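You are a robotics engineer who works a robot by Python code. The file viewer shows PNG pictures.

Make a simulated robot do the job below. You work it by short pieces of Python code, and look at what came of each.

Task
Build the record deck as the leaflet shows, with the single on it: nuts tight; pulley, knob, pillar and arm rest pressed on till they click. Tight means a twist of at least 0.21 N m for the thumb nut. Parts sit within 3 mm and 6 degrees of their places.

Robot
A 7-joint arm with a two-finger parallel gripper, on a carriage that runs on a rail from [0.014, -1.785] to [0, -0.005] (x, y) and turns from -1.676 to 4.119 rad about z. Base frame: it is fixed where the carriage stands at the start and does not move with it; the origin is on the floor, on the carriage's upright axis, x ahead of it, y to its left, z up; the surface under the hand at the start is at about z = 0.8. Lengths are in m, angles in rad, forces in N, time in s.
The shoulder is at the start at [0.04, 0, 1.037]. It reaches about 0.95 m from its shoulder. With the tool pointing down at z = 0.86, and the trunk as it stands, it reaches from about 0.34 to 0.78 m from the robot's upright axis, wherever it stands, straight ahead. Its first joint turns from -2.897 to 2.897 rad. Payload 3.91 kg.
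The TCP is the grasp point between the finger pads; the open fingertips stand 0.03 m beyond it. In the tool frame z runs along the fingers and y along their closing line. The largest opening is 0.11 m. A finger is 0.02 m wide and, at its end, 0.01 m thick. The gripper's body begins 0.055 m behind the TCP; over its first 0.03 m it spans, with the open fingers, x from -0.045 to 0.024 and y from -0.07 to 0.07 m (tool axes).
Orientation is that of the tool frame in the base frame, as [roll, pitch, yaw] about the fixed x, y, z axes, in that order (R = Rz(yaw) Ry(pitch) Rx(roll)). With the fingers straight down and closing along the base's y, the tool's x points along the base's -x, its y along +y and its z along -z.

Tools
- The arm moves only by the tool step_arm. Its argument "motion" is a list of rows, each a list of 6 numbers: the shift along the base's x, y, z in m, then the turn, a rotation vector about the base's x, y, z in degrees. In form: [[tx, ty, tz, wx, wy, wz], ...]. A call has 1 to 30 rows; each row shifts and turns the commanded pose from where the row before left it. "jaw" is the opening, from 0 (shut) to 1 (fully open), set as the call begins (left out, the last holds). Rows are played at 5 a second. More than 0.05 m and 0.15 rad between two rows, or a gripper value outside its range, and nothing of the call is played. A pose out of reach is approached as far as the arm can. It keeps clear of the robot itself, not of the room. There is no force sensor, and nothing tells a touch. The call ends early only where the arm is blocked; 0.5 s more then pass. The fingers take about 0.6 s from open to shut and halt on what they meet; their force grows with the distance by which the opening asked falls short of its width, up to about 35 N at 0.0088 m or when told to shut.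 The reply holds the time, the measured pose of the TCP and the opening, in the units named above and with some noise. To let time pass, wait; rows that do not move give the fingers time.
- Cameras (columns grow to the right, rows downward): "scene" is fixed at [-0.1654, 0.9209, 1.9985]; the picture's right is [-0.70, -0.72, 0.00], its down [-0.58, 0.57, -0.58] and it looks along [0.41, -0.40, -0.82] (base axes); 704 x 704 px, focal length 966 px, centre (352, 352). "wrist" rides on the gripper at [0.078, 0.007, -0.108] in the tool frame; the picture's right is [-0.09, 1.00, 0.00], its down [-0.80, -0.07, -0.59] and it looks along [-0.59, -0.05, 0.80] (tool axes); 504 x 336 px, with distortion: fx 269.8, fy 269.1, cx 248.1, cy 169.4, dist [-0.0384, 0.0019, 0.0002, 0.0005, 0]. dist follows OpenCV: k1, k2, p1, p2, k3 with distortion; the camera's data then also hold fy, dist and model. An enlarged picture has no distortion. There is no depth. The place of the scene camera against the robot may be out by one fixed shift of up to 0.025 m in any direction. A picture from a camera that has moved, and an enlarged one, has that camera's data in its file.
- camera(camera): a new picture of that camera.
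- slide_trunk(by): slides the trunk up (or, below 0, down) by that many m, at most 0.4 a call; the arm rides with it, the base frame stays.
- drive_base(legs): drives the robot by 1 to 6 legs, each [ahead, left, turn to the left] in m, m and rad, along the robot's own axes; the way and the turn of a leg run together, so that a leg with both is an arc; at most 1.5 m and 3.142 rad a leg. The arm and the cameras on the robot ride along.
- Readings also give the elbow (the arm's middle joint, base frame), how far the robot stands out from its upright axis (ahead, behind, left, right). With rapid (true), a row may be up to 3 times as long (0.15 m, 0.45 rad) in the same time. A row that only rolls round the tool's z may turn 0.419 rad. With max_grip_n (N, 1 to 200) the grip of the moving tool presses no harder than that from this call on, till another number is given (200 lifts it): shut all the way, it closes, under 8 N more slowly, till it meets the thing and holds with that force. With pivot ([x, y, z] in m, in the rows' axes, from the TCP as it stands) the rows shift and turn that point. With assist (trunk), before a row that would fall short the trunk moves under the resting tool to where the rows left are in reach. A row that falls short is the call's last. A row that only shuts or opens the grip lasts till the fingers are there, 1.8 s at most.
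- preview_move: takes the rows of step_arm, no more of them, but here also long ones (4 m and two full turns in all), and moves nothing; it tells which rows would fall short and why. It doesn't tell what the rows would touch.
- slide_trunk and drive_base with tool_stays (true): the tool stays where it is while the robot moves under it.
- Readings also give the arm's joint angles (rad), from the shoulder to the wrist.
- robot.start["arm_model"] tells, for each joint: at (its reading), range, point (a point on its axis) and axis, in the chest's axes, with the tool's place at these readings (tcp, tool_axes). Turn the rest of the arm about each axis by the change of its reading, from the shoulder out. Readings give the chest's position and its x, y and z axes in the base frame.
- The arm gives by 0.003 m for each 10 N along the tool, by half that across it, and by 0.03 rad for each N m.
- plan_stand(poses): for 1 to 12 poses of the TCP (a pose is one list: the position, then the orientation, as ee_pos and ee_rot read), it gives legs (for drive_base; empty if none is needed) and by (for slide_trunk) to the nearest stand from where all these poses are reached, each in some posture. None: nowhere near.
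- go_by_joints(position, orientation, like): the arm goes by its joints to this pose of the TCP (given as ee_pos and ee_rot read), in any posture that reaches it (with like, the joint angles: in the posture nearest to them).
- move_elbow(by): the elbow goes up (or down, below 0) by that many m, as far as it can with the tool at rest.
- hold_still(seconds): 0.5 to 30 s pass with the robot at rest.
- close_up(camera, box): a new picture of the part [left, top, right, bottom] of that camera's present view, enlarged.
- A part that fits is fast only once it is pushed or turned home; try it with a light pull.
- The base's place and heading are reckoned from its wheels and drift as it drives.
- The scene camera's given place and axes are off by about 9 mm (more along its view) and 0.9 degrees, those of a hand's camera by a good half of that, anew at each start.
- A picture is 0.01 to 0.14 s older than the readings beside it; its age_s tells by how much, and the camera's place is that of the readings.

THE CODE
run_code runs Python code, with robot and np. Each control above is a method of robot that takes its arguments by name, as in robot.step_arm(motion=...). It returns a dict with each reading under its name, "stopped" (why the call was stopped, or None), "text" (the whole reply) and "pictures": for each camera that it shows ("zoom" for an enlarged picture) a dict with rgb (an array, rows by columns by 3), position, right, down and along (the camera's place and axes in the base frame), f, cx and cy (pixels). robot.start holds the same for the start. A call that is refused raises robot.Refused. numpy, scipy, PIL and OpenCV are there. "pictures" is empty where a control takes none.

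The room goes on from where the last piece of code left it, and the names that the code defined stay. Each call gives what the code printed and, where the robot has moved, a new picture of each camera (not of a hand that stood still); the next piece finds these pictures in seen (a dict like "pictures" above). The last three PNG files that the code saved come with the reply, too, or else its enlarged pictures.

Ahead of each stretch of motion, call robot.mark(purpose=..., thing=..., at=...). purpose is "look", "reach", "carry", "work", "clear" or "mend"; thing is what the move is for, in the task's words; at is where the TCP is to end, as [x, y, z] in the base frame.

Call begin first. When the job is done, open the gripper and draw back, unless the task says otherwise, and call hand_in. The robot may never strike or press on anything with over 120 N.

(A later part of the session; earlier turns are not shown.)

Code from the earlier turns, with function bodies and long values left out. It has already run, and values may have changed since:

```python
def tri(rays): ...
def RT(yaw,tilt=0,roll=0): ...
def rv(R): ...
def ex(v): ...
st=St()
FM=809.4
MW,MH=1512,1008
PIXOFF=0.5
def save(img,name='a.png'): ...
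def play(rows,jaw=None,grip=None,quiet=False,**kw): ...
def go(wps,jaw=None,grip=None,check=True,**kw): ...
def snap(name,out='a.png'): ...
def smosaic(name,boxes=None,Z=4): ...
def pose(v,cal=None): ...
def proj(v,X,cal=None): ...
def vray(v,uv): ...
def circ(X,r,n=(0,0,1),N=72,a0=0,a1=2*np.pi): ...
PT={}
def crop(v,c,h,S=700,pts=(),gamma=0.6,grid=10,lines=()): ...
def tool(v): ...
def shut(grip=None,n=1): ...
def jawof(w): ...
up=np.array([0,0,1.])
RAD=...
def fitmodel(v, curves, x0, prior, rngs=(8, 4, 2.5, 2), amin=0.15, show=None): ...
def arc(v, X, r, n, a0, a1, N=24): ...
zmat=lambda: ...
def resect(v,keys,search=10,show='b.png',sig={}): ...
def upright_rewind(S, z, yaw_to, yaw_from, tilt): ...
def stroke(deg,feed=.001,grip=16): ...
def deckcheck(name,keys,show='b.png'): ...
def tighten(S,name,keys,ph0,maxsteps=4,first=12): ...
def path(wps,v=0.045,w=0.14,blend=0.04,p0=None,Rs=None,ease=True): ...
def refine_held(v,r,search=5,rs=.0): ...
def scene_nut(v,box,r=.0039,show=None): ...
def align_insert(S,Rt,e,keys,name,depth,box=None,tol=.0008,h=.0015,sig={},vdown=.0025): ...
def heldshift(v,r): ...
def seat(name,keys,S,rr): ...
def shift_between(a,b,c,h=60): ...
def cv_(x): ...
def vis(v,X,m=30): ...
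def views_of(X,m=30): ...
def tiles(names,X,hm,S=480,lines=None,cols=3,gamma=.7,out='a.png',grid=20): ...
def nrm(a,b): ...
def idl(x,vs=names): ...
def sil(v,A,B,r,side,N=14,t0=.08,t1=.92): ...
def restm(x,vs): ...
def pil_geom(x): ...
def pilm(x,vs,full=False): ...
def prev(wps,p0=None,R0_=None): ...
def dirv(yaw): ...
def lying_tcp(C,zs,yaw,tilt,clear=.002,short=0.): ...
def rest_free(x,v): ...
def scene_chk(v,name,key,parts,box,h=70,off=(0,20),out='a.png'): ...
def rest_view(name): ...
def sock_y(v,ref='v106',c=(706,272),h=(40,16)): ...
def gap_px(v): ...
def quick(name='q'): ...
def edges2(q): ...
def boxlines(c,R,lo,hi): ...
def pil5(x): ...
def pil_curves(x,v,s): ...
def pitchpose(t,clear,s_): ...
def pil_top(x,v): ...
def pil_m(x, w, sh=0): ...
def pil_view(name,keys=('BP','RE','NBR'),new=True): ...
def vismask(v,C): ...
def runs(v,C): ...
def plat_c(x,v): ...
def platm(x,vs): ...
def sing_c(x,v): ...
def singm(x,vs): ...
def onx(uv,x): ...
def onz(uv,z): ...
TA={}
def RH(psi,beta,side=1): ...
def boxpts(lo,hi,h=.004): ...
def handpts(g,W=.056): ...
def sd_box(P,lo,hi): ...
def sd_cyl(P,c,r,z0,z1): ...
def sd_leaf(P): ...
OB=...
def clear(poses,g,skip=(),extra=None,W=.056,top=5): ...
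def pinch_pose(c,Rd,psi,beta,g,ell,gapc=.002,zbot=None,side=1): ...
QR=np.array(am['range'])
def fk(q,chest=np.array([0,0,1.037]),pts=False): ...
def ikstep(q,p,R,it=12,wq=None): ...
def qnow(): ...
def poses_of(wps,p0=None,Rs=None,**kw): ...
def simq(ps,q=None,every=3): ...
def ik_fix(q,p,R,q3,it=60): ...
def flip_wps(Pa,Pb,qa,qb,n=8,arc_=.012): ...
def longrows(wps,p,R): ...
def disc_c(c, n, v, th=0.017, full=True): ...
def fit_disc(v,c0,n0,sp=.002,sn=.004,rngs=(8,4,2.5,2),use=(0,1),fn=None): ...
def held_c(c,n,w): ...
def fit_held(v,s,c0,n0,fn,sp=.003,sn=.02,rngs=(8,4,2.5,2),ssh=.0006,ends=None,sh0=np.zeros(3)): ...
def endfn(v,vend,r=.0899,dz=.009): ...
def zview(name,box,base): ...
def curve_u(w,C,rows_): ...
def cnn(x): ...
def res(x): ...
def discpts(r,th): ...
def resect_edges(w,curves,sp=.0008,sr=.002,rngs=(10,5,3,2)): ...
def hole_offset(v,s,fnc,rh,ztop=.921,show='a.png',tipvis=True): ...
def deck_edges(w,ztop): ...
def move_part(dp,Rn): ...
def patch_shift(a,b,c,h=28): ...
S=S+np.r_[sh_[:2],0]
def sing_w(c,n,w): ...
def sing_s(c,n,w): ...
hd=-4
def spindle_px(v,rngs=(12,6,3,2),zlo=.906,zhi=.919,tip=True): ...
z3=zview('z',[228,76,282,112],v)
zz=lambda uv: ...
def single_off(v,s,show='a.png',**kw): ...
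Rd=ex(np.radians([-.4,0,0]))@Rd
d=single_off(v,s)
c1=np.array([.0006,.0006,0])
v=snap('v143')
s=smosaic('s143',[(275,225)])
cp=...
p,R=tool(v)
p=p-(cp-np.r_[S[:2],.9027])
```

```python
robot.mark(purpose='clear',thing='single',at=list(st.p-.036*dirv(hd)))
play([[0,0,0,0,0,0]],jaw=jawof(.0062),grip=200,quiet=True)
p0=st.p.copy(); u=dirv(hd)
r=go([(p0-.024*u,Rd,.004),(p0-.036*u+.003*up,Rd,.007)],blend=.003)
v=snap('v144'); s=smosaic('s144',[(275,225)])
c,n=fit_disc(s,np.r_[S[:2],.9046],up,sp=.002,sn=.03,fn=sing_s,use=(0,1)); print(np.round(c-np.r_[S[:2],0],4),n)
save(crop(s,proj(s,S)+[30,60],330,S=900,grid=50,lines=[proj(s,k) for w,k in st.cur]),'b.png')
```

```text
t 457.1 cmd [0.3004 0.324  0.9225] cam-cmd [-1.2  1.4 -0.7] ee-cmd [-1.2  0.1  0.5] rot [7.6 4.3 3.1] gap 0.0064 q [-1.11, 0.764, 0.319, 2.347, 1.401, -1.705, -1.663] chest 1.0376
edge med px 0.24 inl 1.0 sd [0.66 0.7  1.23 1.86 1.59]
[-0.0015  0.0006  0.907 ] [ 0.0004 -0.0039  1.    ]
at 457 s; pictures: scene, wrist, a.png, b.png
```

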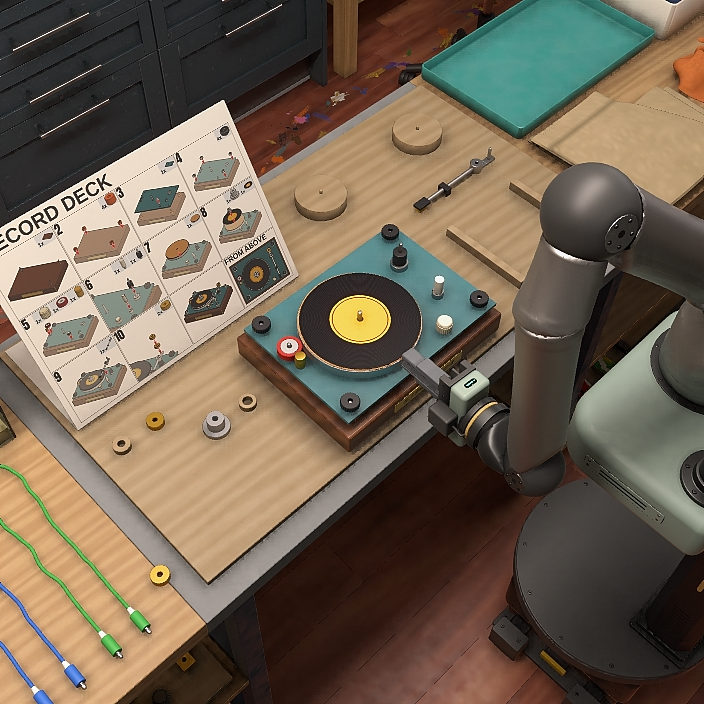

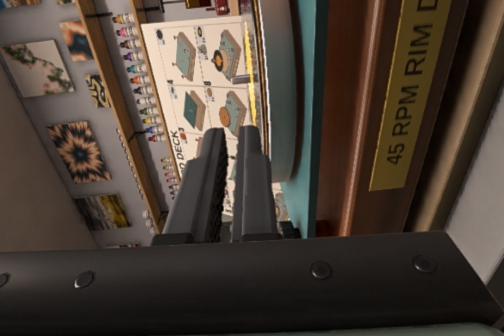

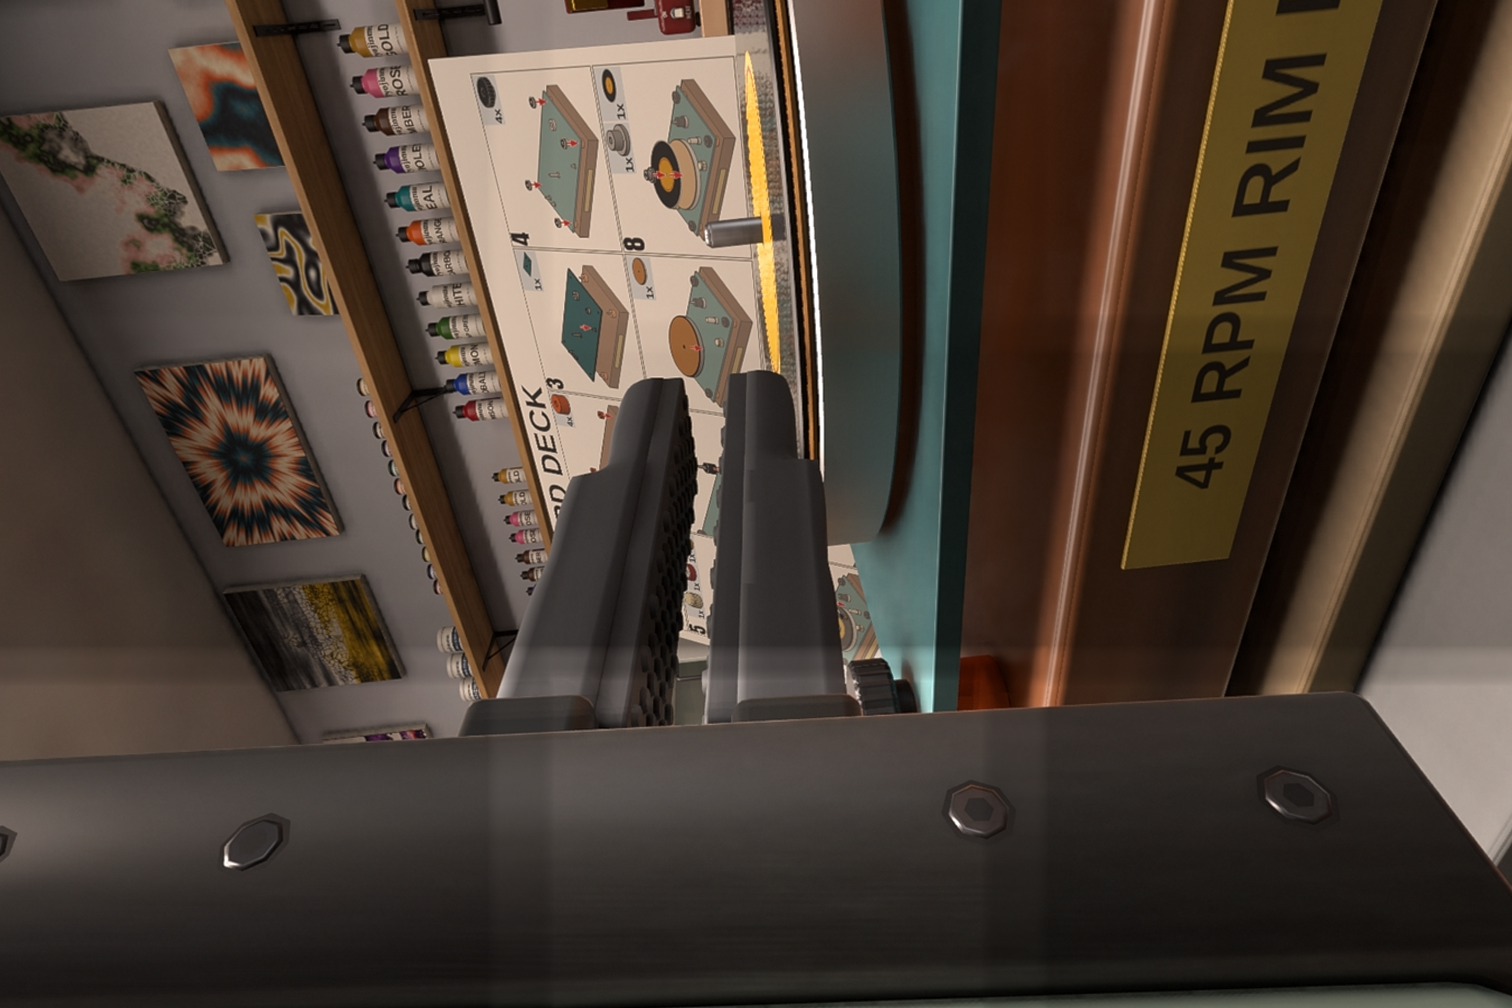

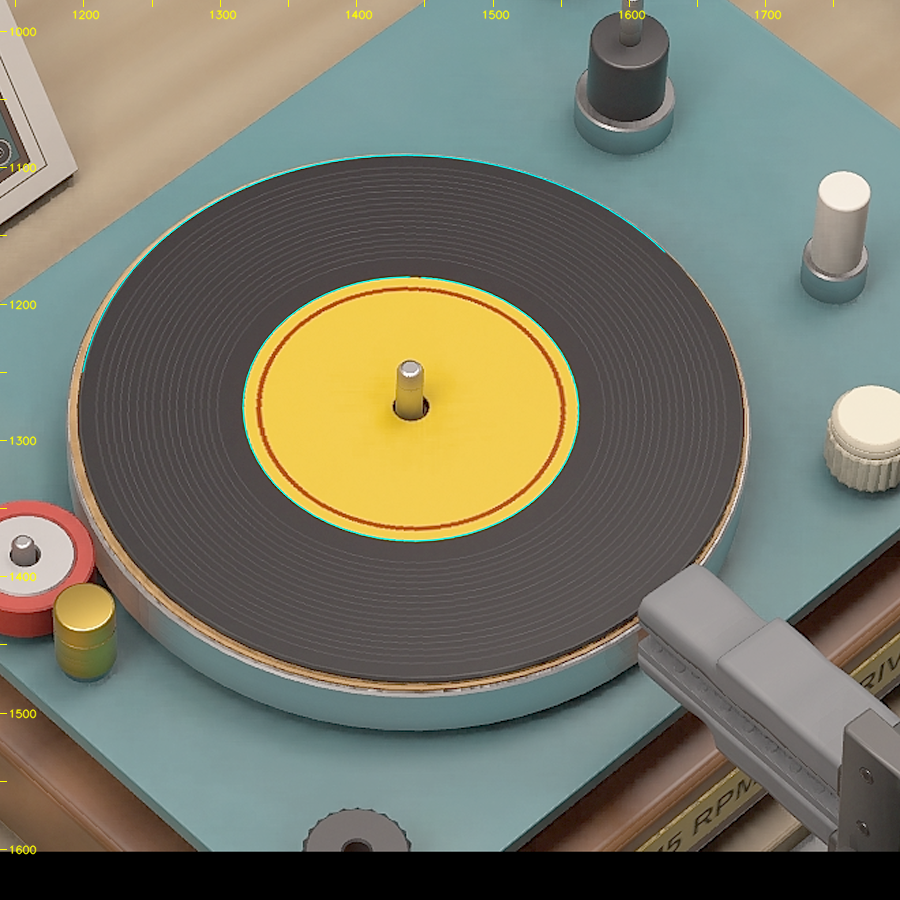

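```python
import inspect
for k,v_ in PT.items(): print(k,np.round(v_,4),RAD.get(k))
print(TA)
for k,o in OB.items(): print(k,o[0].__name__,[np.round(a,4) for a in o[1:]])
p=robot.camera(camera='scene')['pictures']['scene']
save(p['rgb'],'a.png')
```

```text
cw1 [0.5447 0.6061 0.823 ] 0.0036
cw2 [0.3592 0.7411 0.8113] 0.0038
hBL [0.5203 0.0812 0.8368] 0.0038
hBR [ 0.5199 -0.1827  0.8368] 0.0038
hub [ 0.5779 -0.1158  0.8313] 0.0034
knob [0.5447 0.4902 0.8322] 0.0099
n1 [0.3487 0.4773 0.8281] 0.0034
n2 [0.5009 0.6311 0.8279] 0.0034
n3 [0.419  0.6442 0.8277] 0.0034
n4 [0.309  0.7003 0.8282] 0.0034
o1 [0.5388 0.5511 0.8288] 0.01197
o2 [0.4489 0.5982 0.8288] 0.01197
o4 [0.4479 0.7172 0.817 ] 0.01197
pinI [0.46   0.0818 0.8595] 0.0019
pinP [0.4333 0.0849 0.8514] 0.0019
pulley [0.4048 0.7463 0.8224] 0.0076
rest [0.5218 0.6802 0.8489] 0.0068
ringP [0.4787 0.4902 0.8234] 0.0127
ringR [0.5448 0.6641 0.8241] 0.0054
sBR [0.5283 0.1521 0.8913] 0.002
sFL [0.3446 0.4162 0.8912] 0.002
sFR [0.3443 0.1523 0.8912] 0.002
single [ 0.706 -0.101  0.837] 0.0438
spindle [ 0.4229 -0.0205  0.8767] 0.0024
o3 [0.3478 0.5903 0.8287] 0.01197
clamp [0.4788 0.5481 0.8389] 0.004
hFL [0.3363 0.0814 0.8368] 0.0038
sBL [0.5286 0.416  0.8913] 0.002
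hFR [ 0.3359 -0.1824  0.8368] 0.0038
sockP [ 0.4683 -0.1491  0.8465] 0.0138
cI [0.4601 0.0817 0.8416] 0.0066
cP [0.4334 0.0848 0.8396] 0.0066
cS [ 0.4229 -0.0205  0.8407] 0.0072
sockR [ 0.3881 -0.1489  0.8472] 0.0086
cK [ 0.3384 -0.108   0.8395] 0.0066
pinK [ 0.3384 -0.108   0.8515] 0.0019
DhBL [0.5274 0.4163 0.8812] 0.0038
DhBR [0.528  0.1526 0.8812] 0.0038
DhFL [0.3434 0.4159 0.8812] 0.0038
DhFR [0.344  0.1522 0.8812] 0.0038
Dspindle [0.4302 0.3138 0.9208] 0.0024
DsockP [0.4755 0.1854 0.8909] 0.0138
DsockR [0.3954 0.1857 0.8917] 0.0086
DpinI [0.4675 0.4161 0.9036] 0.0019
DpinP [0.4407 0.4191 0.8956] 0.0019
DpinK [0.3455 0.2256 0.8958] 0.0019
DcS [0.4304 0.3136 0.885 ] 0.0072
DcI [0.4675 0.4161 0.8857] 0.0066
DcP [0.4407 0.4191 0.8838] 0.0066
DcK [0.3455 0.2256 0.8837] 0.0066
NFR [0.3438 0.1521 0.8964] 0.01253
NBR [0.5279 0.1524 0.8965] 0.01253
NFL [0.3436 0.416  0.8964] 0.01253
NBL [0.5276 0.4162 0.8965] 0.01253
KN [0.3455 0.2256 0.9036] 0.0098
PU [0.4407 0.4191 0.9047] 0.0076
RE [0.3954 0.1857 0.9186] 0.0068
BP [0.4755 0.1854 0.8918] 0.0066
PI [0.4755 0.1854 0.914 ] 0.0104
{'hub': array([ 0.5775, -0.1153,  0.8323]), 'tailtip': array([ 0.5775, -0.1491,  0.844 ]), 'tailbase': array([ 0.5771, -0.1493,  0.8195]), 'hA': array([0.5855, 0.0341, 0.8281]), 'hB': array([0.571 , 0.0335, 0.8279]), 'hC': array([0.5704, 0.0078, 0.8282]), 'hD': array([0.5852, 0.0082, 0.8277]), 'sA': array([ 0.5881, -0.0299,  0.8275]), 'sD': array([ 0.5875, -0.041 ,  0.828 ]), 'sC': array([ 0.5678, -0.0404,  0.8291]), 'sB': array([ 0.5682, -0.0294,  0.8285]), 'tD': array([ 0.5838, -0.1637,  0.8161]), 'tC': array([ 0.571 , -0.1598,  0.8207])}
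board sd_box [array([ 0.303, -0.215,  0.7  ]), array([0.8   , 0.705 , 0.8133])]
table sd_box [array([ 0.275, -1.   ,  0.7  ]), array([0.83  , 1.5   , 0.8015])]
plinth sd_box [array([0.314, 0.121, 0.8  ]), array([0.559 , 0.448 , 0.8595])]
plate sd_box [array([0.326, 0.131, 0.86 ]), array([0.547 , 0.438 , 0.8814])]
bar1 sd_box [array([0.345, 0.018, 0.8  ]), array([0.507, 0.038, 0.831])]
bar2 sd_box [array([ 0.343, -0.142,  0.8  ]), array([ 0.506, -0.12 ,  0.831])]
tray sd_box [array([ 0.575, -0.6  ,  0.8  ]), array([ 0.83 , -0.238,  0.832])]
cloth sd_box [array([ 0.29, -0.6 ,  0.8 ]), array([ 0.565, -0.25 ,  0.815])]
arm_tube sd_box [array([ 0.574, -0.163,  0.8  ]), array([0.582 , 0.01  , 0.8278])]
arm_head sd_box [array([0.57 , 0.007, 0.8  ]), array([0.586 , 0.035 , 0.8283])]
arm_sad sd_box [array([ 0.567, -0.041,  0.8  ]), array([ 0.589 , -0.029 ,  0.8283])]
arm_hub sd_cyl [array([ 0.5779, -0.1158,  0.8313]), np.float64(0.011), np.float64(0.8), np.float64(0.8323)]
arm_tail sd_cyl [array([ 0.5775, -0.149 ]), np.float64(0.003), np.float64(0.8), np.float64(0.8443)]
pillar sd_cyl [array([0.4755, 0.1854, 0.914 ]), np.float64(0.014), np.float64(0.88), np.float64(0.9145)]
pillarpin sd_cyl [array([0.4755, 0.1854, 0.914 ]), np.float64(0.003), np.float64(0.88), np.float64(0.9325)]
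rest sd_cyl [array([0.3954, 0.1857, 0.9186]), np.float64(0.009), np.float64(0.88), np.float64(0.919)]
knob sd_cyl [array([0.3455, 0.2256, 0.9036]), np.float64(0.0125), np.float64(0.88), np.float64(0.904)]
pulley sd_cyl [array([0.4407, 0.4191, 0.9047]), np.float64(0.008), np.float64(0.88), np.float64(0.905)]
idler sd_cyl [array([0.4675, 0.4161, 0.8857]), np.float64(0.018), np.float64(0.88), np.float64(0.898)]
idlerpin sd_cyl [array([0.4675, 0.4161, 0.8857]), np.float64(0.003), np.float64(0.88), np.float64(0.904)]
spindle sd_cyl [array([0.4304, 0.3136, 0.885 ]), np.float64(0.004), np.float64(0.88), np.float64(0.921)]
platter sd_cyl [array([0.4303, 0.3137]), np.float64(0.09), np.float64(0.885), np.float64(0.9028)]
standP sd_cyl [array([0.706 , 0.1341]), np.float64(0.045), np.float64(0.8), np.float64(0.8353)]
pegP sd_cyl [array([0.706 , 0.1341]), np.float64(0.004), np.float64(0.8), np.float64(0.8433)]
single sd_cyl [array([ 0.7058, -0.1009]), np.float64(0.0875), np.float64(0.8353), np.float64(0.8372)]
standS sd_cyl [array([ 0.7058, -0.1009]), np.float64(0.045), np.float64(0.8), np.float64(0.8353)]
leaflet sd_leaf []
clamp sd_cyl [array([0.4788, 0.5481, 0.8389]), np.float64(0.02), np.float64(0.8), np.float64(0.839)]
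NFR sd_cyl [array([0.3438, 0.1521, 0.8964]), np.float64(0.0135), np.float64(0.88), np.float64(0.8966)]
NBR sd_cyl [array([0.5279, 0.1524, 0.8965]), np.float64(0.0135), np.float64(0.88), np.float64(0.8966)]
NFL sd_cyl [array([0.3436, 0.416 , 0.8964]), np.float64(0.0135), np.float64(0.88), np.float64(0.8966)]
NBL sd_cyl [array([0.5276, 0.4162, 0.8965]), np.float64(0.0135), np.float64(0.88), np.float64(0.8966)]
at 457 s; pictures: a.png
```

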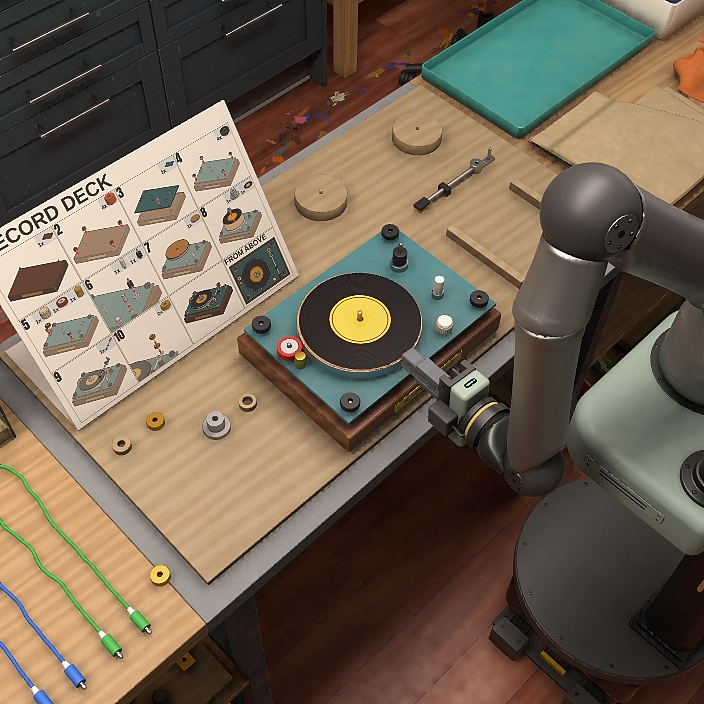

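```python
a=robot.close_up(camera='scene',box=[180,170,300,290])['pictures']['zoom']['rgb']; save(a,'a.png')
b=robot.close_up(camera='scene',box=[50,305,180,435])['pictures']['zoom']['rgb']; save(b,'b.png')
c=robot.close_up(camera='scene',box=[135,350,255,470])['pictures']['zoom']['rgb']; save(c,'c.png')
```

```text
at 457 s; pictures: a.png, b.png, c.png
```

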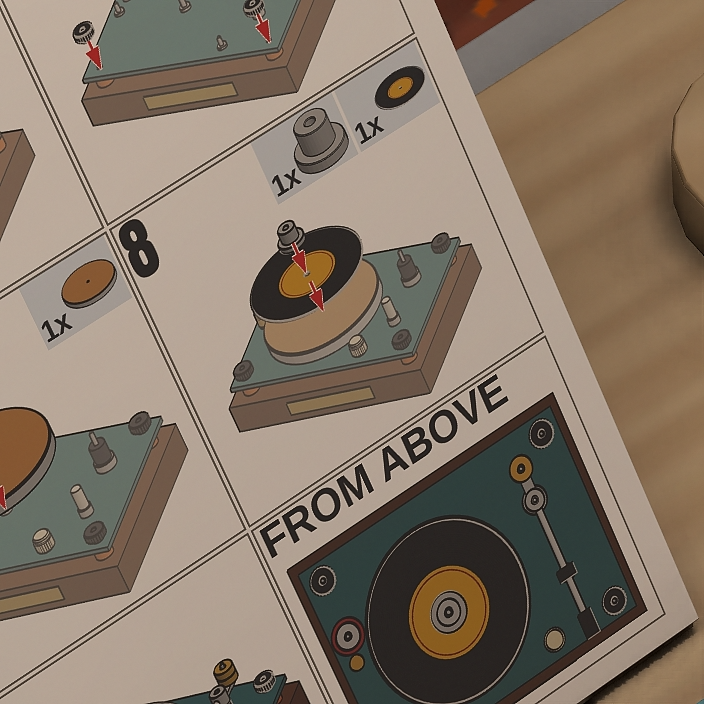

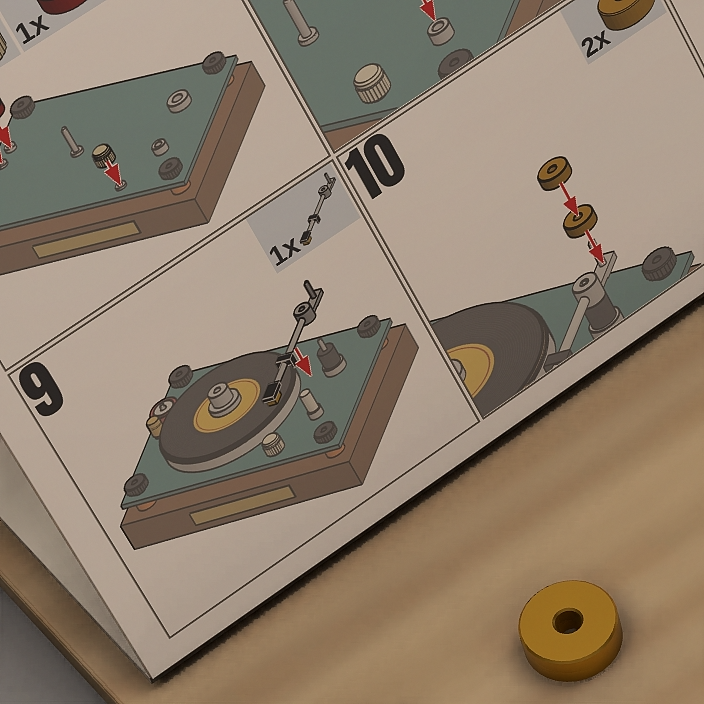

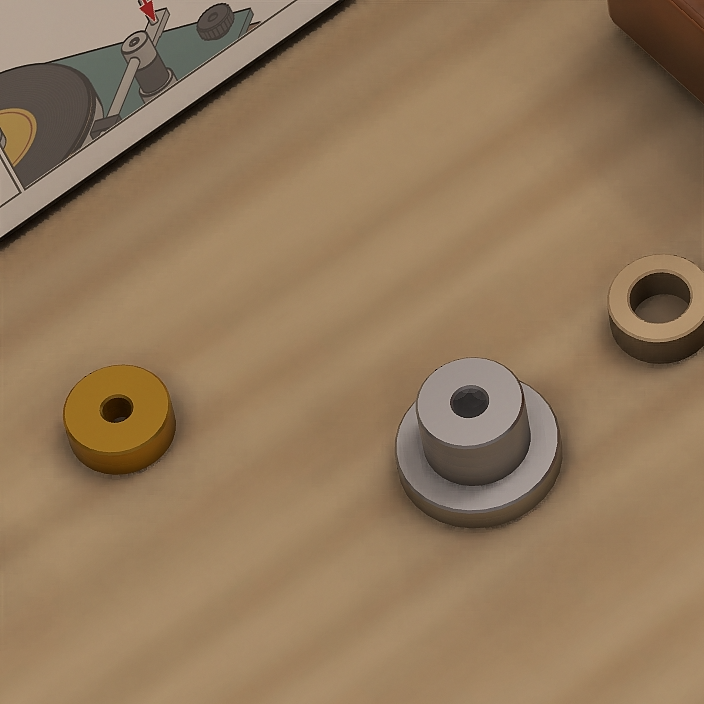

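```python
L=st.log
print(len(L), L[-1]['r'].keys())
kq=[k for k in L[-1]['r'] if 'joint' in k]; print(kq)
for i,l in enumerate(L):
    if l['R'][2,2]<-.8 and l['p'][1]>.28 and i%2==0:
        z=l['R'][:,2]; y=l['R'][:,1]
        print(i,np.round(l['p'],3),'yaw %.0f'%np.degrees(np.arctan2(-y[0],y[1])),'tilt %.0f'%np.degrees(np.arccos(-z[2])),np.round(l['r'][kq[0]],2))
print(QR)
```

```text
230 dict_keys(['stopped', 'text', 'time_s', 'ee_pos', 'ee_rot', 'finger_gap', 'joint angles', 'elbow', "joints allow a turn about the tool's z of", 'trunk travel left (down, up)', 'robot x, y, heading', 'stands out', 'chest position', 'chest axes'])
['joint angles', "joints allow a turn about the tool's z of"]
2 [0.345 0.585 0.965] yaw 48 tilt 0 [-1.08  0.86  0.02  1.06 -0.02  1.22  0.26]
4 [0.349 0.59  0.845] yaw 48 tilt 0 [-1.09  1.    0.    1.13  0.    1.01  0.25]
12 [0.448 0.597 0.845] yaw 55 tilt 8 [-0.97  1.1   0.01  0.94 -0.01  0.96  0.02]
18 [0.537 0.549 0.88 ] yaw 48 tilt 12 [-0.84  1.07 -0.01  0.91  0.01  0.96 -0.01]
20 [0.537 0.549 0.845] yaw 48 tilt 12 [-0.84  1.11 -0.01  0.92  0.01  0.9  -0.01]
22 [0.341 0.413 0.918] yaw 48 tilt 12 [-0.99  0.45 -0.04  1.96 -0.01  0.52  0.12]
24 [0.341 0.413 0.891] yaw 48 tilt 12 [-0.99  0.5  -0.04  1.98 -0.01  0.45  0.12]
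26 [0.448 0.707 0.833] yaw 90 tilt 33 [-0.86  1.3   0.36  0.69  0.01  0.71 -0.7 ]
28 [0.521 0.408 0.94 ] yaw 48 tilt 33 [-0.57  0.57  0.13  1.78  0.12  0.23 -0.28]
30 [0.521 0.408 0.89 ] yaw 48 tilt 33 [-0.56  0.65  0.15  1.8   0.11  0.12 -0.29]
36 [0.431 0.315 0.933] yaw -0 tilt 0 [-0.86  0.5  -0.22  1.83  0.14  0.83  0.56]
38 [0.432 0.314 0.923] yaw -0 tilt 0 [-0.85  0.52 -0.22  1.83  0.14  0.81  0.56]
40 [0.432 0.314 0.911] yaw -0 tilt 0 [-0.85  0.54 -0.22  1.84  0.15  0.78  0.56]
42 [0.349 0.478 0.845] yaw 88 tilt 0 [-0.91  0.77  0.13  1.61 -0.13  0.77 -0.44]
72 [0.309 0.698 0.845] yaw 69 tilt 6 [-1.15  1.25  0.19  0.64 -0.19  1.16  0.06]
94 [0.417 0.643 0.845] yaw 56 tilt 5 [-1.03  1.25  0.02  0.62 -0.02  1.18  0.07]
96 [0.346 0.414 0.938] yaw 120 tilt 5 [-0.67  0.51  0.3   1.81 -0.09  0.81 -1.1 ]
98 [0.347 0.414 0.917] yaw 120 tilt 5 [-0.67  0.55  0.3   1.82 -0.1   0.76 -1.1 ]
100 [0.344 0.416 0.916] yaw -138 tilt 0 [-0.46  0.64  0.65  1.79 -0.49  0.88 -2.54]
102 [0.344 0.416 0.915] yaw -113 tilt 0 [-1.49  0.67 -0.74  1.8   0.56  0.9   2.47]
104 [0.344 0.416 0.915] yaw -138 tilt 0 [-0.46  0.64  0.64  1.79 -0.48  0.87 -2.55]
106 [0.344 0.416 0.914] yaw -138 tilt 0 [-0.47  0.64  0.63  1.79 -0.48  0.87 -2.55]
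108 [0.344 0.416 0.913] yaw -113 tilt 0 [-1.5   0.68 -0.76  1.79  0.58  0.9   2.45]
110 [0.344 0.416 0.913] yaw -138 tilt 0 [-0.46  0.64  0.65  1.8  -0.5   0.87 -2.53]
112 [0.344 0.416 0.912] yaw -92 tilt 0 [-1.43  0.65 -0.66  1.79  0.5   0.87  2.13]
114 [0.498 0.627 0.876] yaw 54 tilt 14 [-0.97  1.22 -0.09  0.62  0.09  1.06 -0.03]
116 [0.498 0.628 0.846] yaw 54 tilt 14 [-0.97  1.24 -0.08  0.66  0.09  1.   -0.02]
118 [0.532 0.409 0.924] yaw 105 tilt 14 [-0.49  0.79  0.22  1.36  0.09  0.92 -1.24]
120 [0.526 0.421 0.917] yaw -50 tilt 14 [-1.18  0.98 -0.73  1.22  0.38  1.12  1.42]
122 [0.529 0.416 0.916] yaw -152 tilt 0 [-0.48  0.88  0.4   1.24 -0.34  1.09 -2.72]
124 [0.529 0.416 0.915] yaw -152 tilt 0 [-0.5   0.87  0.37  1.25 -0.32  1.08 -2.73]
126 [0.529 0.416 0.915] yaw -127 tilt 0 [-1.16  1.01 -0.87  1.25  0.76  1.22  2.5 ]
128 [0.529 0.416 0.915] yaw -152 tilt 0 [-0.5   0.87  0.37  1.24 -0.32  1.09 -2.72]
130 [0.529 0.416 0.914] yaw -152 tilt 0 [-0.49  0.87  0.38  1.24 -0.33  1.09 -2.72]
132 [0.529 0.416 0.913] yaw -94 tilt 0 [-1.11  0.97 -0.75  1.24  0.65  1.17  1.98]
134 [0.529 0.416 0.913] yaw -115 tilt 0 [-1.13  0.99 -0.81  1.24  0.7   1.19  2.31]
136 [0.529 0.416 0.913] yaw -124 tilt 0 [-1.16  1.   -0.86  1.25  0.75  1.21  2.45]
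138 [0.545 0.491 0.846] yaw -85 tilt 0 [-1.03  1.22 -0.66  0.86  0.66  1.23  2.  ]
146 [0.401 0.738 0.867] yaw 64 tilt 28 [-1.17  1.24 -0.18  0.66  0.22  0.76 -0.08]
148 [0.401 0.738 0.835] yaw 64 tilt 28 [-1.17  1.28 -0.17  0.66  0.22  0.71 -0.08]
150 [0.434 0.417 0.931] yaw 12 tilt 28 [-1.47  0.64 -0.7   1.86  0.19  0.39  0.58]
152 [0.435 0.418 0.911] yaw 12 tilt 28 [-1.45  0.66 -0.69  1.87  0.2   0.36  0.58]
154 [0.434 0.418 0.92 ] yaw 12 tilt 28 [-1.46  0.65 -0.69  1.87  0.2   0.37  0.58]
156 [0.287 0.54  0.838] yaw 0 tilt 27 [-1.74  0.92 -0.65  1.64  0.09  0.58  1.28]
158 [0.467 0.417 0.949] yaw -0 tilt 0 [-1.06  0.72 -0.44  1.45  0.32  1.04  0.56]
160 [0.47  0.417 0.931] yaw -0 tilt 0 [-1.05  0.74 -0.43  1.45  0.33  1.01  0.55]
162 [0.47  0.417 0.92 ] yaw -0 tilt 0 [-1.05  0.76 -0.43  1.46  0.34  0.99  0.55]
164 [0.517 0.674 0.857] yaw 55 tilt 30 [-1.    1.24 -0.13  0.69  0.16  0.69 -0.06]
[[-2.8623  2.8623]
 [-1.4661  2.0595]
 [-2.5656  2.5656]
 [ 0.0349  2.5656]
 [-2.8623  2.8623]
 [-2.0071  2.0071]
 [-3.002   3.002 ]]
at 457 s; pictures: none, as the robot has not moved
```

```python
OB.pop('single'); OB['platter']=(sd_cyl,np.array([0.4303,0.3137]),0.09,0.885,0.905)
XC=PT['clamp'].copy(); zb=zmat()
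Rg=RT(45,0); Pg=np.array([XC[0],XC[1],zb+0.011+st.ztip]); Pl=Pg+0.034*up
qa=qnow(); qb,er=ikstep(np.array([-.9,.9,0,1.1,0,1.,0]),Pl+np.array([-.01,-.012,.06]),Rg,it=60); print(np.round(qb,2),er)
def flip2(Ps,qa,qb,ts):
    out=[]
    for p,t in zip(Ps,ts):
        q=qa+t*(qb-qa); idx=[0,1,3]
        for _ in range(40):
            pp,RR,P,A=fk(q,pts=True); J=np.cross(A,pp-P).T[:,idx]; q[idx]+=np.linalg.solve(J,p-pp)*.7
        out.append((p,fk(q)[1],q.copy()))
    return out
P0=st.p.copy(); P3=Pl+np.array([-.01,-.012,.06]); P1=P0+np.array([-.01,.03,.09]); P2=P3+np.array([-.06,-.06,.05])
ts=np.linspace(0,1,13)[1:]
Ps=[(1-t)**3*P0+3*t*(1-t)**2*P1+3*t*t*(1-t)*P2+t**3*P3 for t in ts]
F=flip2(Ps,qa,qb,ts)
for p,R,q in F: print(np.round(p,3),np.round(q,2),np.round(R[:,2],2))
W=[(p,R) for p,R,q in F]+[(Pl,Rg)]
ps=poses_of(W,blend=.01,w=.12); print(len(ps))
simq(ps,every=2)
print(clear(ps,0.045,top=8))
print(robot.preview_move(motion=path(W,blend=.01,w=.12)[:30])['text'])
```

```text
[-0.91  0.96 -0.03  0.93  0.02  1.26  0.1 ] 3.392693420080231e-16
[0.3   0.333 0.943] [-1.11  0.58  0.29  2.44  1.29 -1.46 -1.52] [ 0.97  0.09 -0.22]
[0.305 0.346 0.959] [-1.08  0.43  0.26  2.48  1.17 -1.21 -1.37] [ 0.91  0.21 -0.34]
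[0.314 0.361 0.971] [-1.02  0.32  0.23  2.48  1.06 -0.96 -1.22] [ 0.83  0.32 -0.45]
[0.326 0.379 0.98 ] [-0.95  0.26  0.2   2.43  0.94 -0.72 -1.08] [ 0.74  0.41 -0.53]
[0.341 0.398 0.985] [-0.89  0.24  0.18  2.36  0.83 -0.47 -0.93] [ 0.63  0.48 -0.61]
[0.358 0.419 0.987] [-0.83  0.26  0.15  2.24  0.71 -0.22 -0.78] [ 0.5   0.52 -0.69]
[0.377 0.44  0.986] [-0.8   0.32  0.12  2.1   0.6   0.02 -0.63] [ 0.37  0.54 -0.76]
[0.396 0.461 0.982] [-0.78  0.4   0.09  1.92  0.48  0.27 -0.49] [ 0.23  0.51 -0.83]
[0.416 0.482 0.976] [-0.79  0.51  0.06  1.72  0.37  0.52 -0.34] [ 0.11  0.44 -0.89]
[0.435 0.502 0.968] [-0.82  0.64  0.03  1.48  0.25  0.77 -0.19] [ 0.03  0.32 -0.95]
[0.453 0.52  0.958] [-0.86  0.79  0.    1.22  0.14  1.01 -0.05] [-0.01  0.17 -0.99]
[0.469 0.536 0.946] [-0.91  0.96 -0.03  0.93  0.02  1.26  0.1 ] [ 0.  0. -1.]
24
0 [0.3   0.326 0.927] [-1.09  0.73  0.33  2.37  1.38 -1.67 -1.64] dq 0.04 err 0.0 elbow [0.16 0.25 1.3 ]
2 [0.301 0.333 0.942] [-1.02  0.6   0.39  2.43  1.28 -1.52 -1.54] dq 0.08 err 0.0 elbow [0.16 0.22 1.33]
4 [0.304 0.343 0.956] [-0.93  0.48  0.43  2.47  1.19 -1.33 -1.43] dq 0.10 err 0.0 elbow [0.15 0.18 1.36]
6 [0.311 0.357 0.967] [-0.83  0.38  0.47  2.48  1.1  -1.11 -1.32] dq 0.11 err 0.0 elbow [0.14 0.14 1.38]
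8 [0.322 0.373 0.977] [-0.72  0.3   0.49  2.45  1.   -0.86 -1.19] dq 0.13 err 0.0 elbow [0.14 0.11 1.39]
10 [0.338 0.394 0.984] [-0.61  0.27  0.5   2.37  0.92 -0.59 -1.07] dq 0.14 err 0.0 elbow [0.14 0.09 1.39]
12 [0.358 0.419 0.987] [-0.53  0.29  0.48  2.24  0.93 -0.29 -1.04] dq 0.15 err 0.0 elbow [0.15 0.09 1.39]
14 [0.384 0.448 0.984] [-1.03  0.35 -0.17  2.04  0.99  0.17 -0.97] dq 0.50 err 0.0 elbow [0.13 0.14 1.38]
16 [0.413 0.478 0.977] [-1.16  0.53 -0.42  1.75  0.8   0.58 -0.67] dq 0.20 err 0.0 elbow [0.14 0.2  1.35]
18 [0.441 0.508 0.965] [-1.17  0.74 -0.51  1.4   0.65  0.94 -0.41] dq 0.18 err 0.0 elbow [0.17 0.25 1.3 ]
20 [0.464 0.531 0.95 ] [-1.16  0.96 -0.59  1.03  0.54  1.24 -0.18] dq 0.19 err 0.0 elbow [0.19 0.29 1.23]
22 [0.477 0.546 0.895] [-1.12  1.12 -0.58  0.87  0.54  1.27 -0.12] dq 0.05 err 0.0 elbow [0.21 0.31 1.17]
23 [0.479 0.548 0.886] [-1.12  1.14 -0.58  0.86  0.55  1.26 -0.11] dq 0.02 err 0.0 elbow [0.21 0.31 1.17]
f+/plate 9.6@0, f+/platter 15.1@0, f+/clamp 19.4@23, f-/clamp 19.4@23, f+/plinth 31.3@0, f-/platter 42.1@0, f+/NFL 45.0@8, f+/board 45.0@23
every row is in reach
at 457 s; pictures: scene, wrist
```

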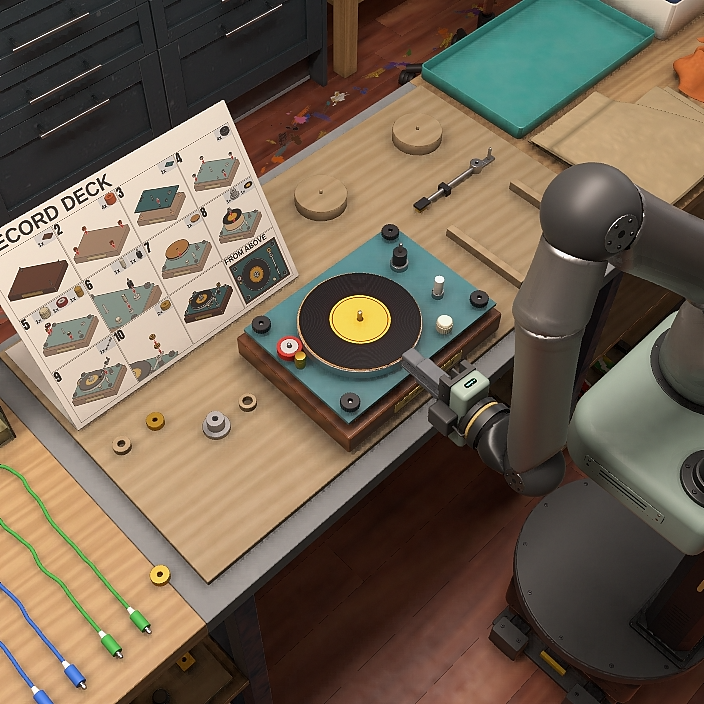

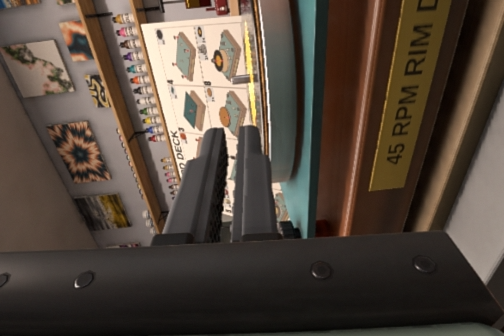

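```python
robot.mark(purpose='reach',thing='clamp',at=[float(a) for a in Pg])
r=go(W,jaw=jawof(.042),blend=.01,w=.12)
print(np.round(qnow(),2))
v=snap('v145')
it=resect(v,['clamp','cw1','ringP','ringR'])
```

```text
t 462.6 cmd [0.4788 0.5481 0.886 ] cam-cmd [-1.1 -1.5 -0.7] ee-cmd [-2.7 -2.2 -1.8] rot [-2.   1.8 -4.4] gap 0.0421 q [-1.154, 1.145, -0.654, 0.883, 0.62, 1.271, -0.141] chest 1.0382
[-1.15  1.14 -0.65  0.88  0.62  1.27 -0.14]
resect ['clamp', 'cw1', 'ringP'] [-0.7  -0.64 -0.24 -0.32  0.22  0.41] res [ 0.1 -1.8  0.4  0.2 -0.3  0.4]
at 463 s; pictures: scene, wrist, a.png, b.png
```

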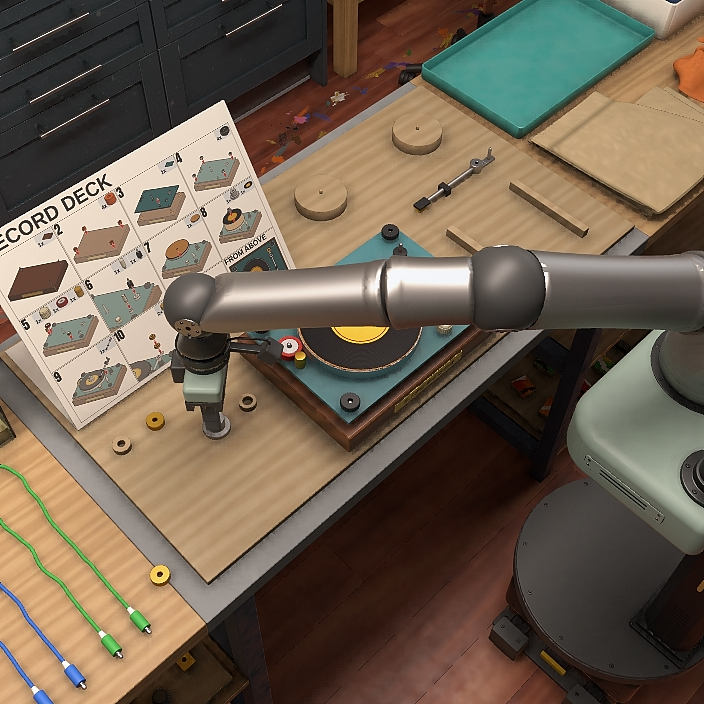

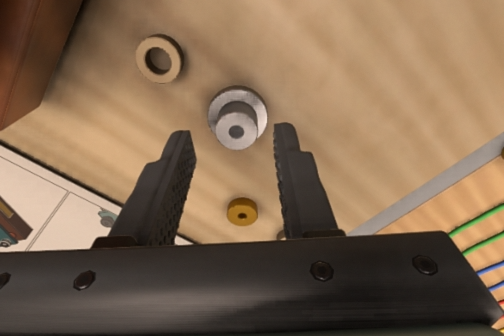

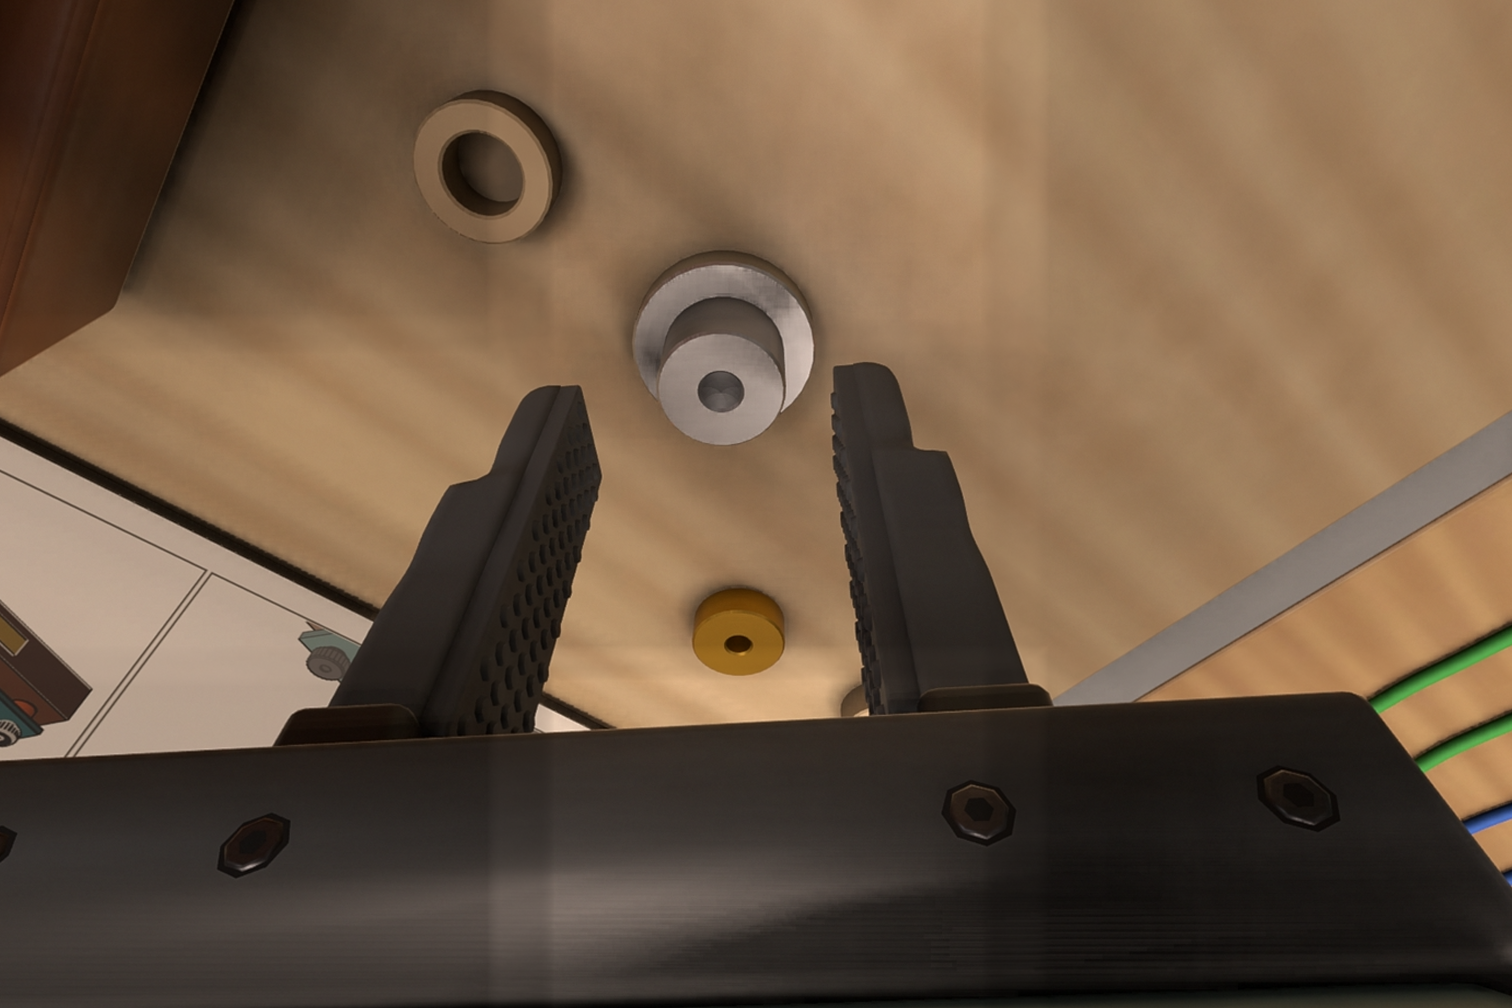

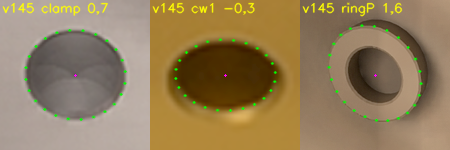

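```python
def clamp_c(x,w):
    c=np.array([x[0],x[1],0]); zt,zf,rb,rf,rh=x[2:7]
    return [circ(c+zt*up,rh),circ(c+zt*up,rb),arc(w,c+zf*up,rf,up,-120,120),arc(w,c+zb*up,rf,up,-70,70),arc(w,c+zf*up,rb,up,-70,70)]
x0=np.array([XC[0],XC[1],.8389,.8213,.0115,.0185,.0042])
save(crop(v,proj(v,XC-.01*up),130,S=900,lines=[proj(v,c) for c in clamp_c(x0,v)]),'a.png')
```

```text
at 463 s; pictures: a.png
```

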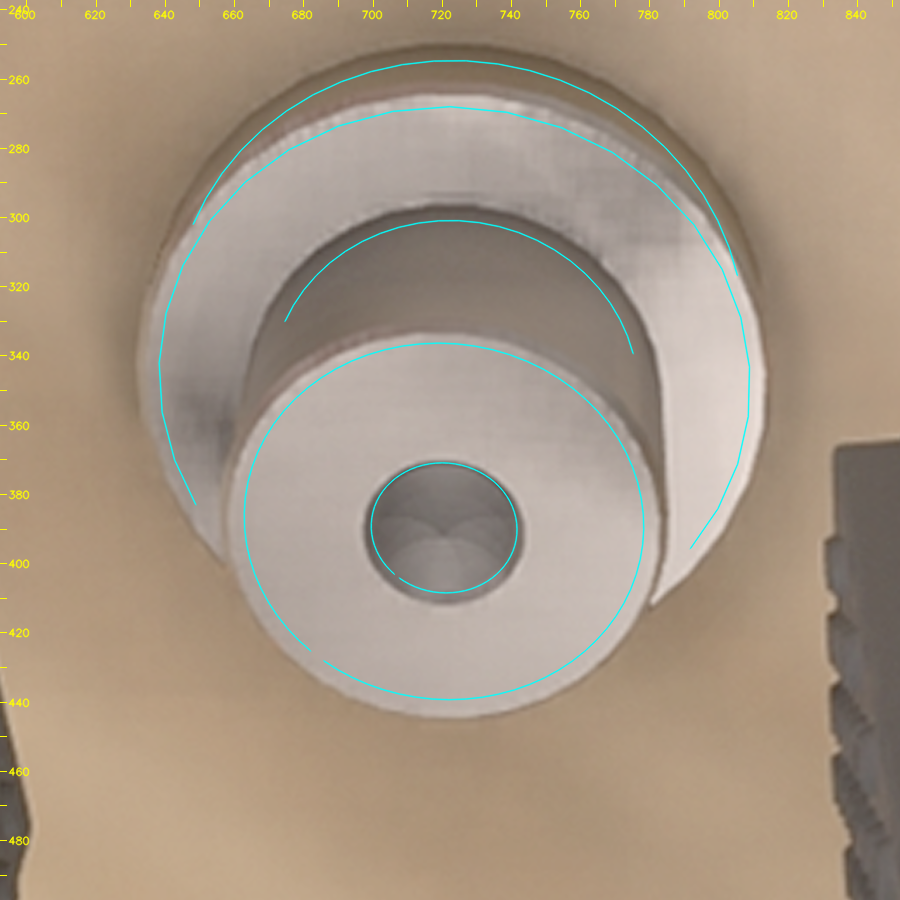

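```python
x0=np.array([XC[0],XC[1],.8389,.8213,.0126,.0196,.0045])
x=fitmodel(v,lambda x:clamp_c(x,v),x0,lambda x:(x-x0)/np.array([.001,.001,.0007,.002,.001,.001,.001]),rngs=(4,2.5,2,2)); print(np.round(x,4), 'heights',x[2]-zb,x[3]-zb)
xcl=x
save(crop(v,proj(v,XC-.01*up),130,S=700,lines=[proj(v,c) for c in clamp_c(x,v)]),'a.png')
p,R=tool(v); print('tool',p,'err',(p-st.p)*1e3, np.degrees(rv(R@st.R.T)))
```

```text
edge med px 0.24 inl 0.87 sd [0.08 0.05 0.18 0.22 0.02 0.07 0.01]
[0.4785 0.5479 0.8402 0.8217 0.0123 0.0193 0.0046] heights 0.026887698813213068 0.0083849122353441
tool [0.4769 0.546  0.885 ] err [-1.8496 -2.1379 -1.0012] [-0.1304  0.1151 -0.226 ]
at 463 s; pictures: a.png
```

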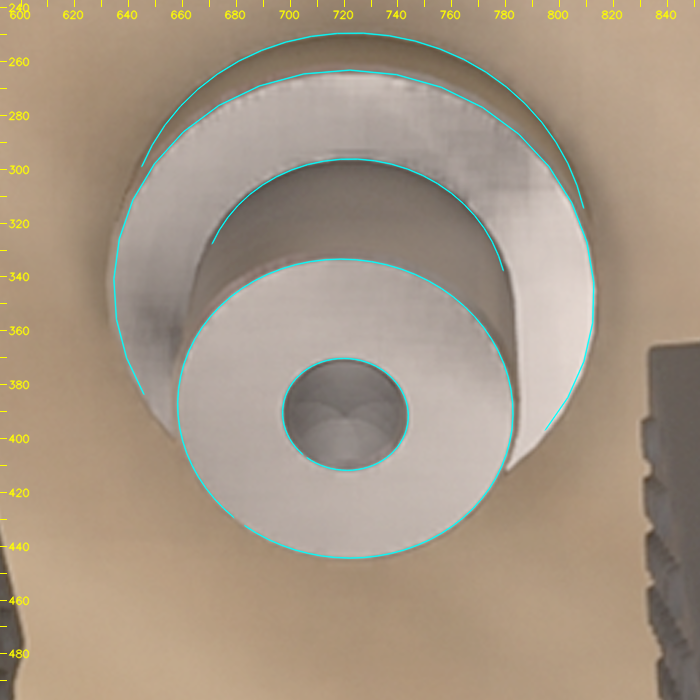

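```python
e=p-st.p
XC=np.array([.4786,.5480,zb+.0262])
tgt=np.array([XC[0],XC[1],zb+0.0115+st.ztip])-0.8*e
r=go([(tgt,Rg)],v=.014)
r=shut(25)
v=snap('v146')
it=resect(v,['cw1','ringP'])
p,R=tool(v); print(p)
```

```text
t 463.9 cmd [0.4801 0.5497 0.8533] cam-cmd [-1.6  1.   1.4] ee-cmd [-2.6  1.   0.4] rot [-0.6  1.5 -6. ] gap 0.0421 q [-1.143, 1.196, -0.634, 0.86, 0.623, 1.236, -0.134] chest 1.0382
t 465.2 cmd [0.4801 0.5497 0.8533] cam-cmd [-1.6  0.9  1.4] ee-cmd [-2.6  0.9  0.4] rot [ 1.1  2.  -6. ] gap 0.0257 q [-1.141, 1.196, -0.634, 0.862, 0.625, 1.234, -0.136] chest 1.0381
resect ['ringP'] [-0.28  0.11 -0.14  0.07  0.17  0.01] res [ 0.1 -0.1]
[0.4782 0.5508 0.8546]
at 465 s; pictures: scene, wrist, a.png, b.png
```

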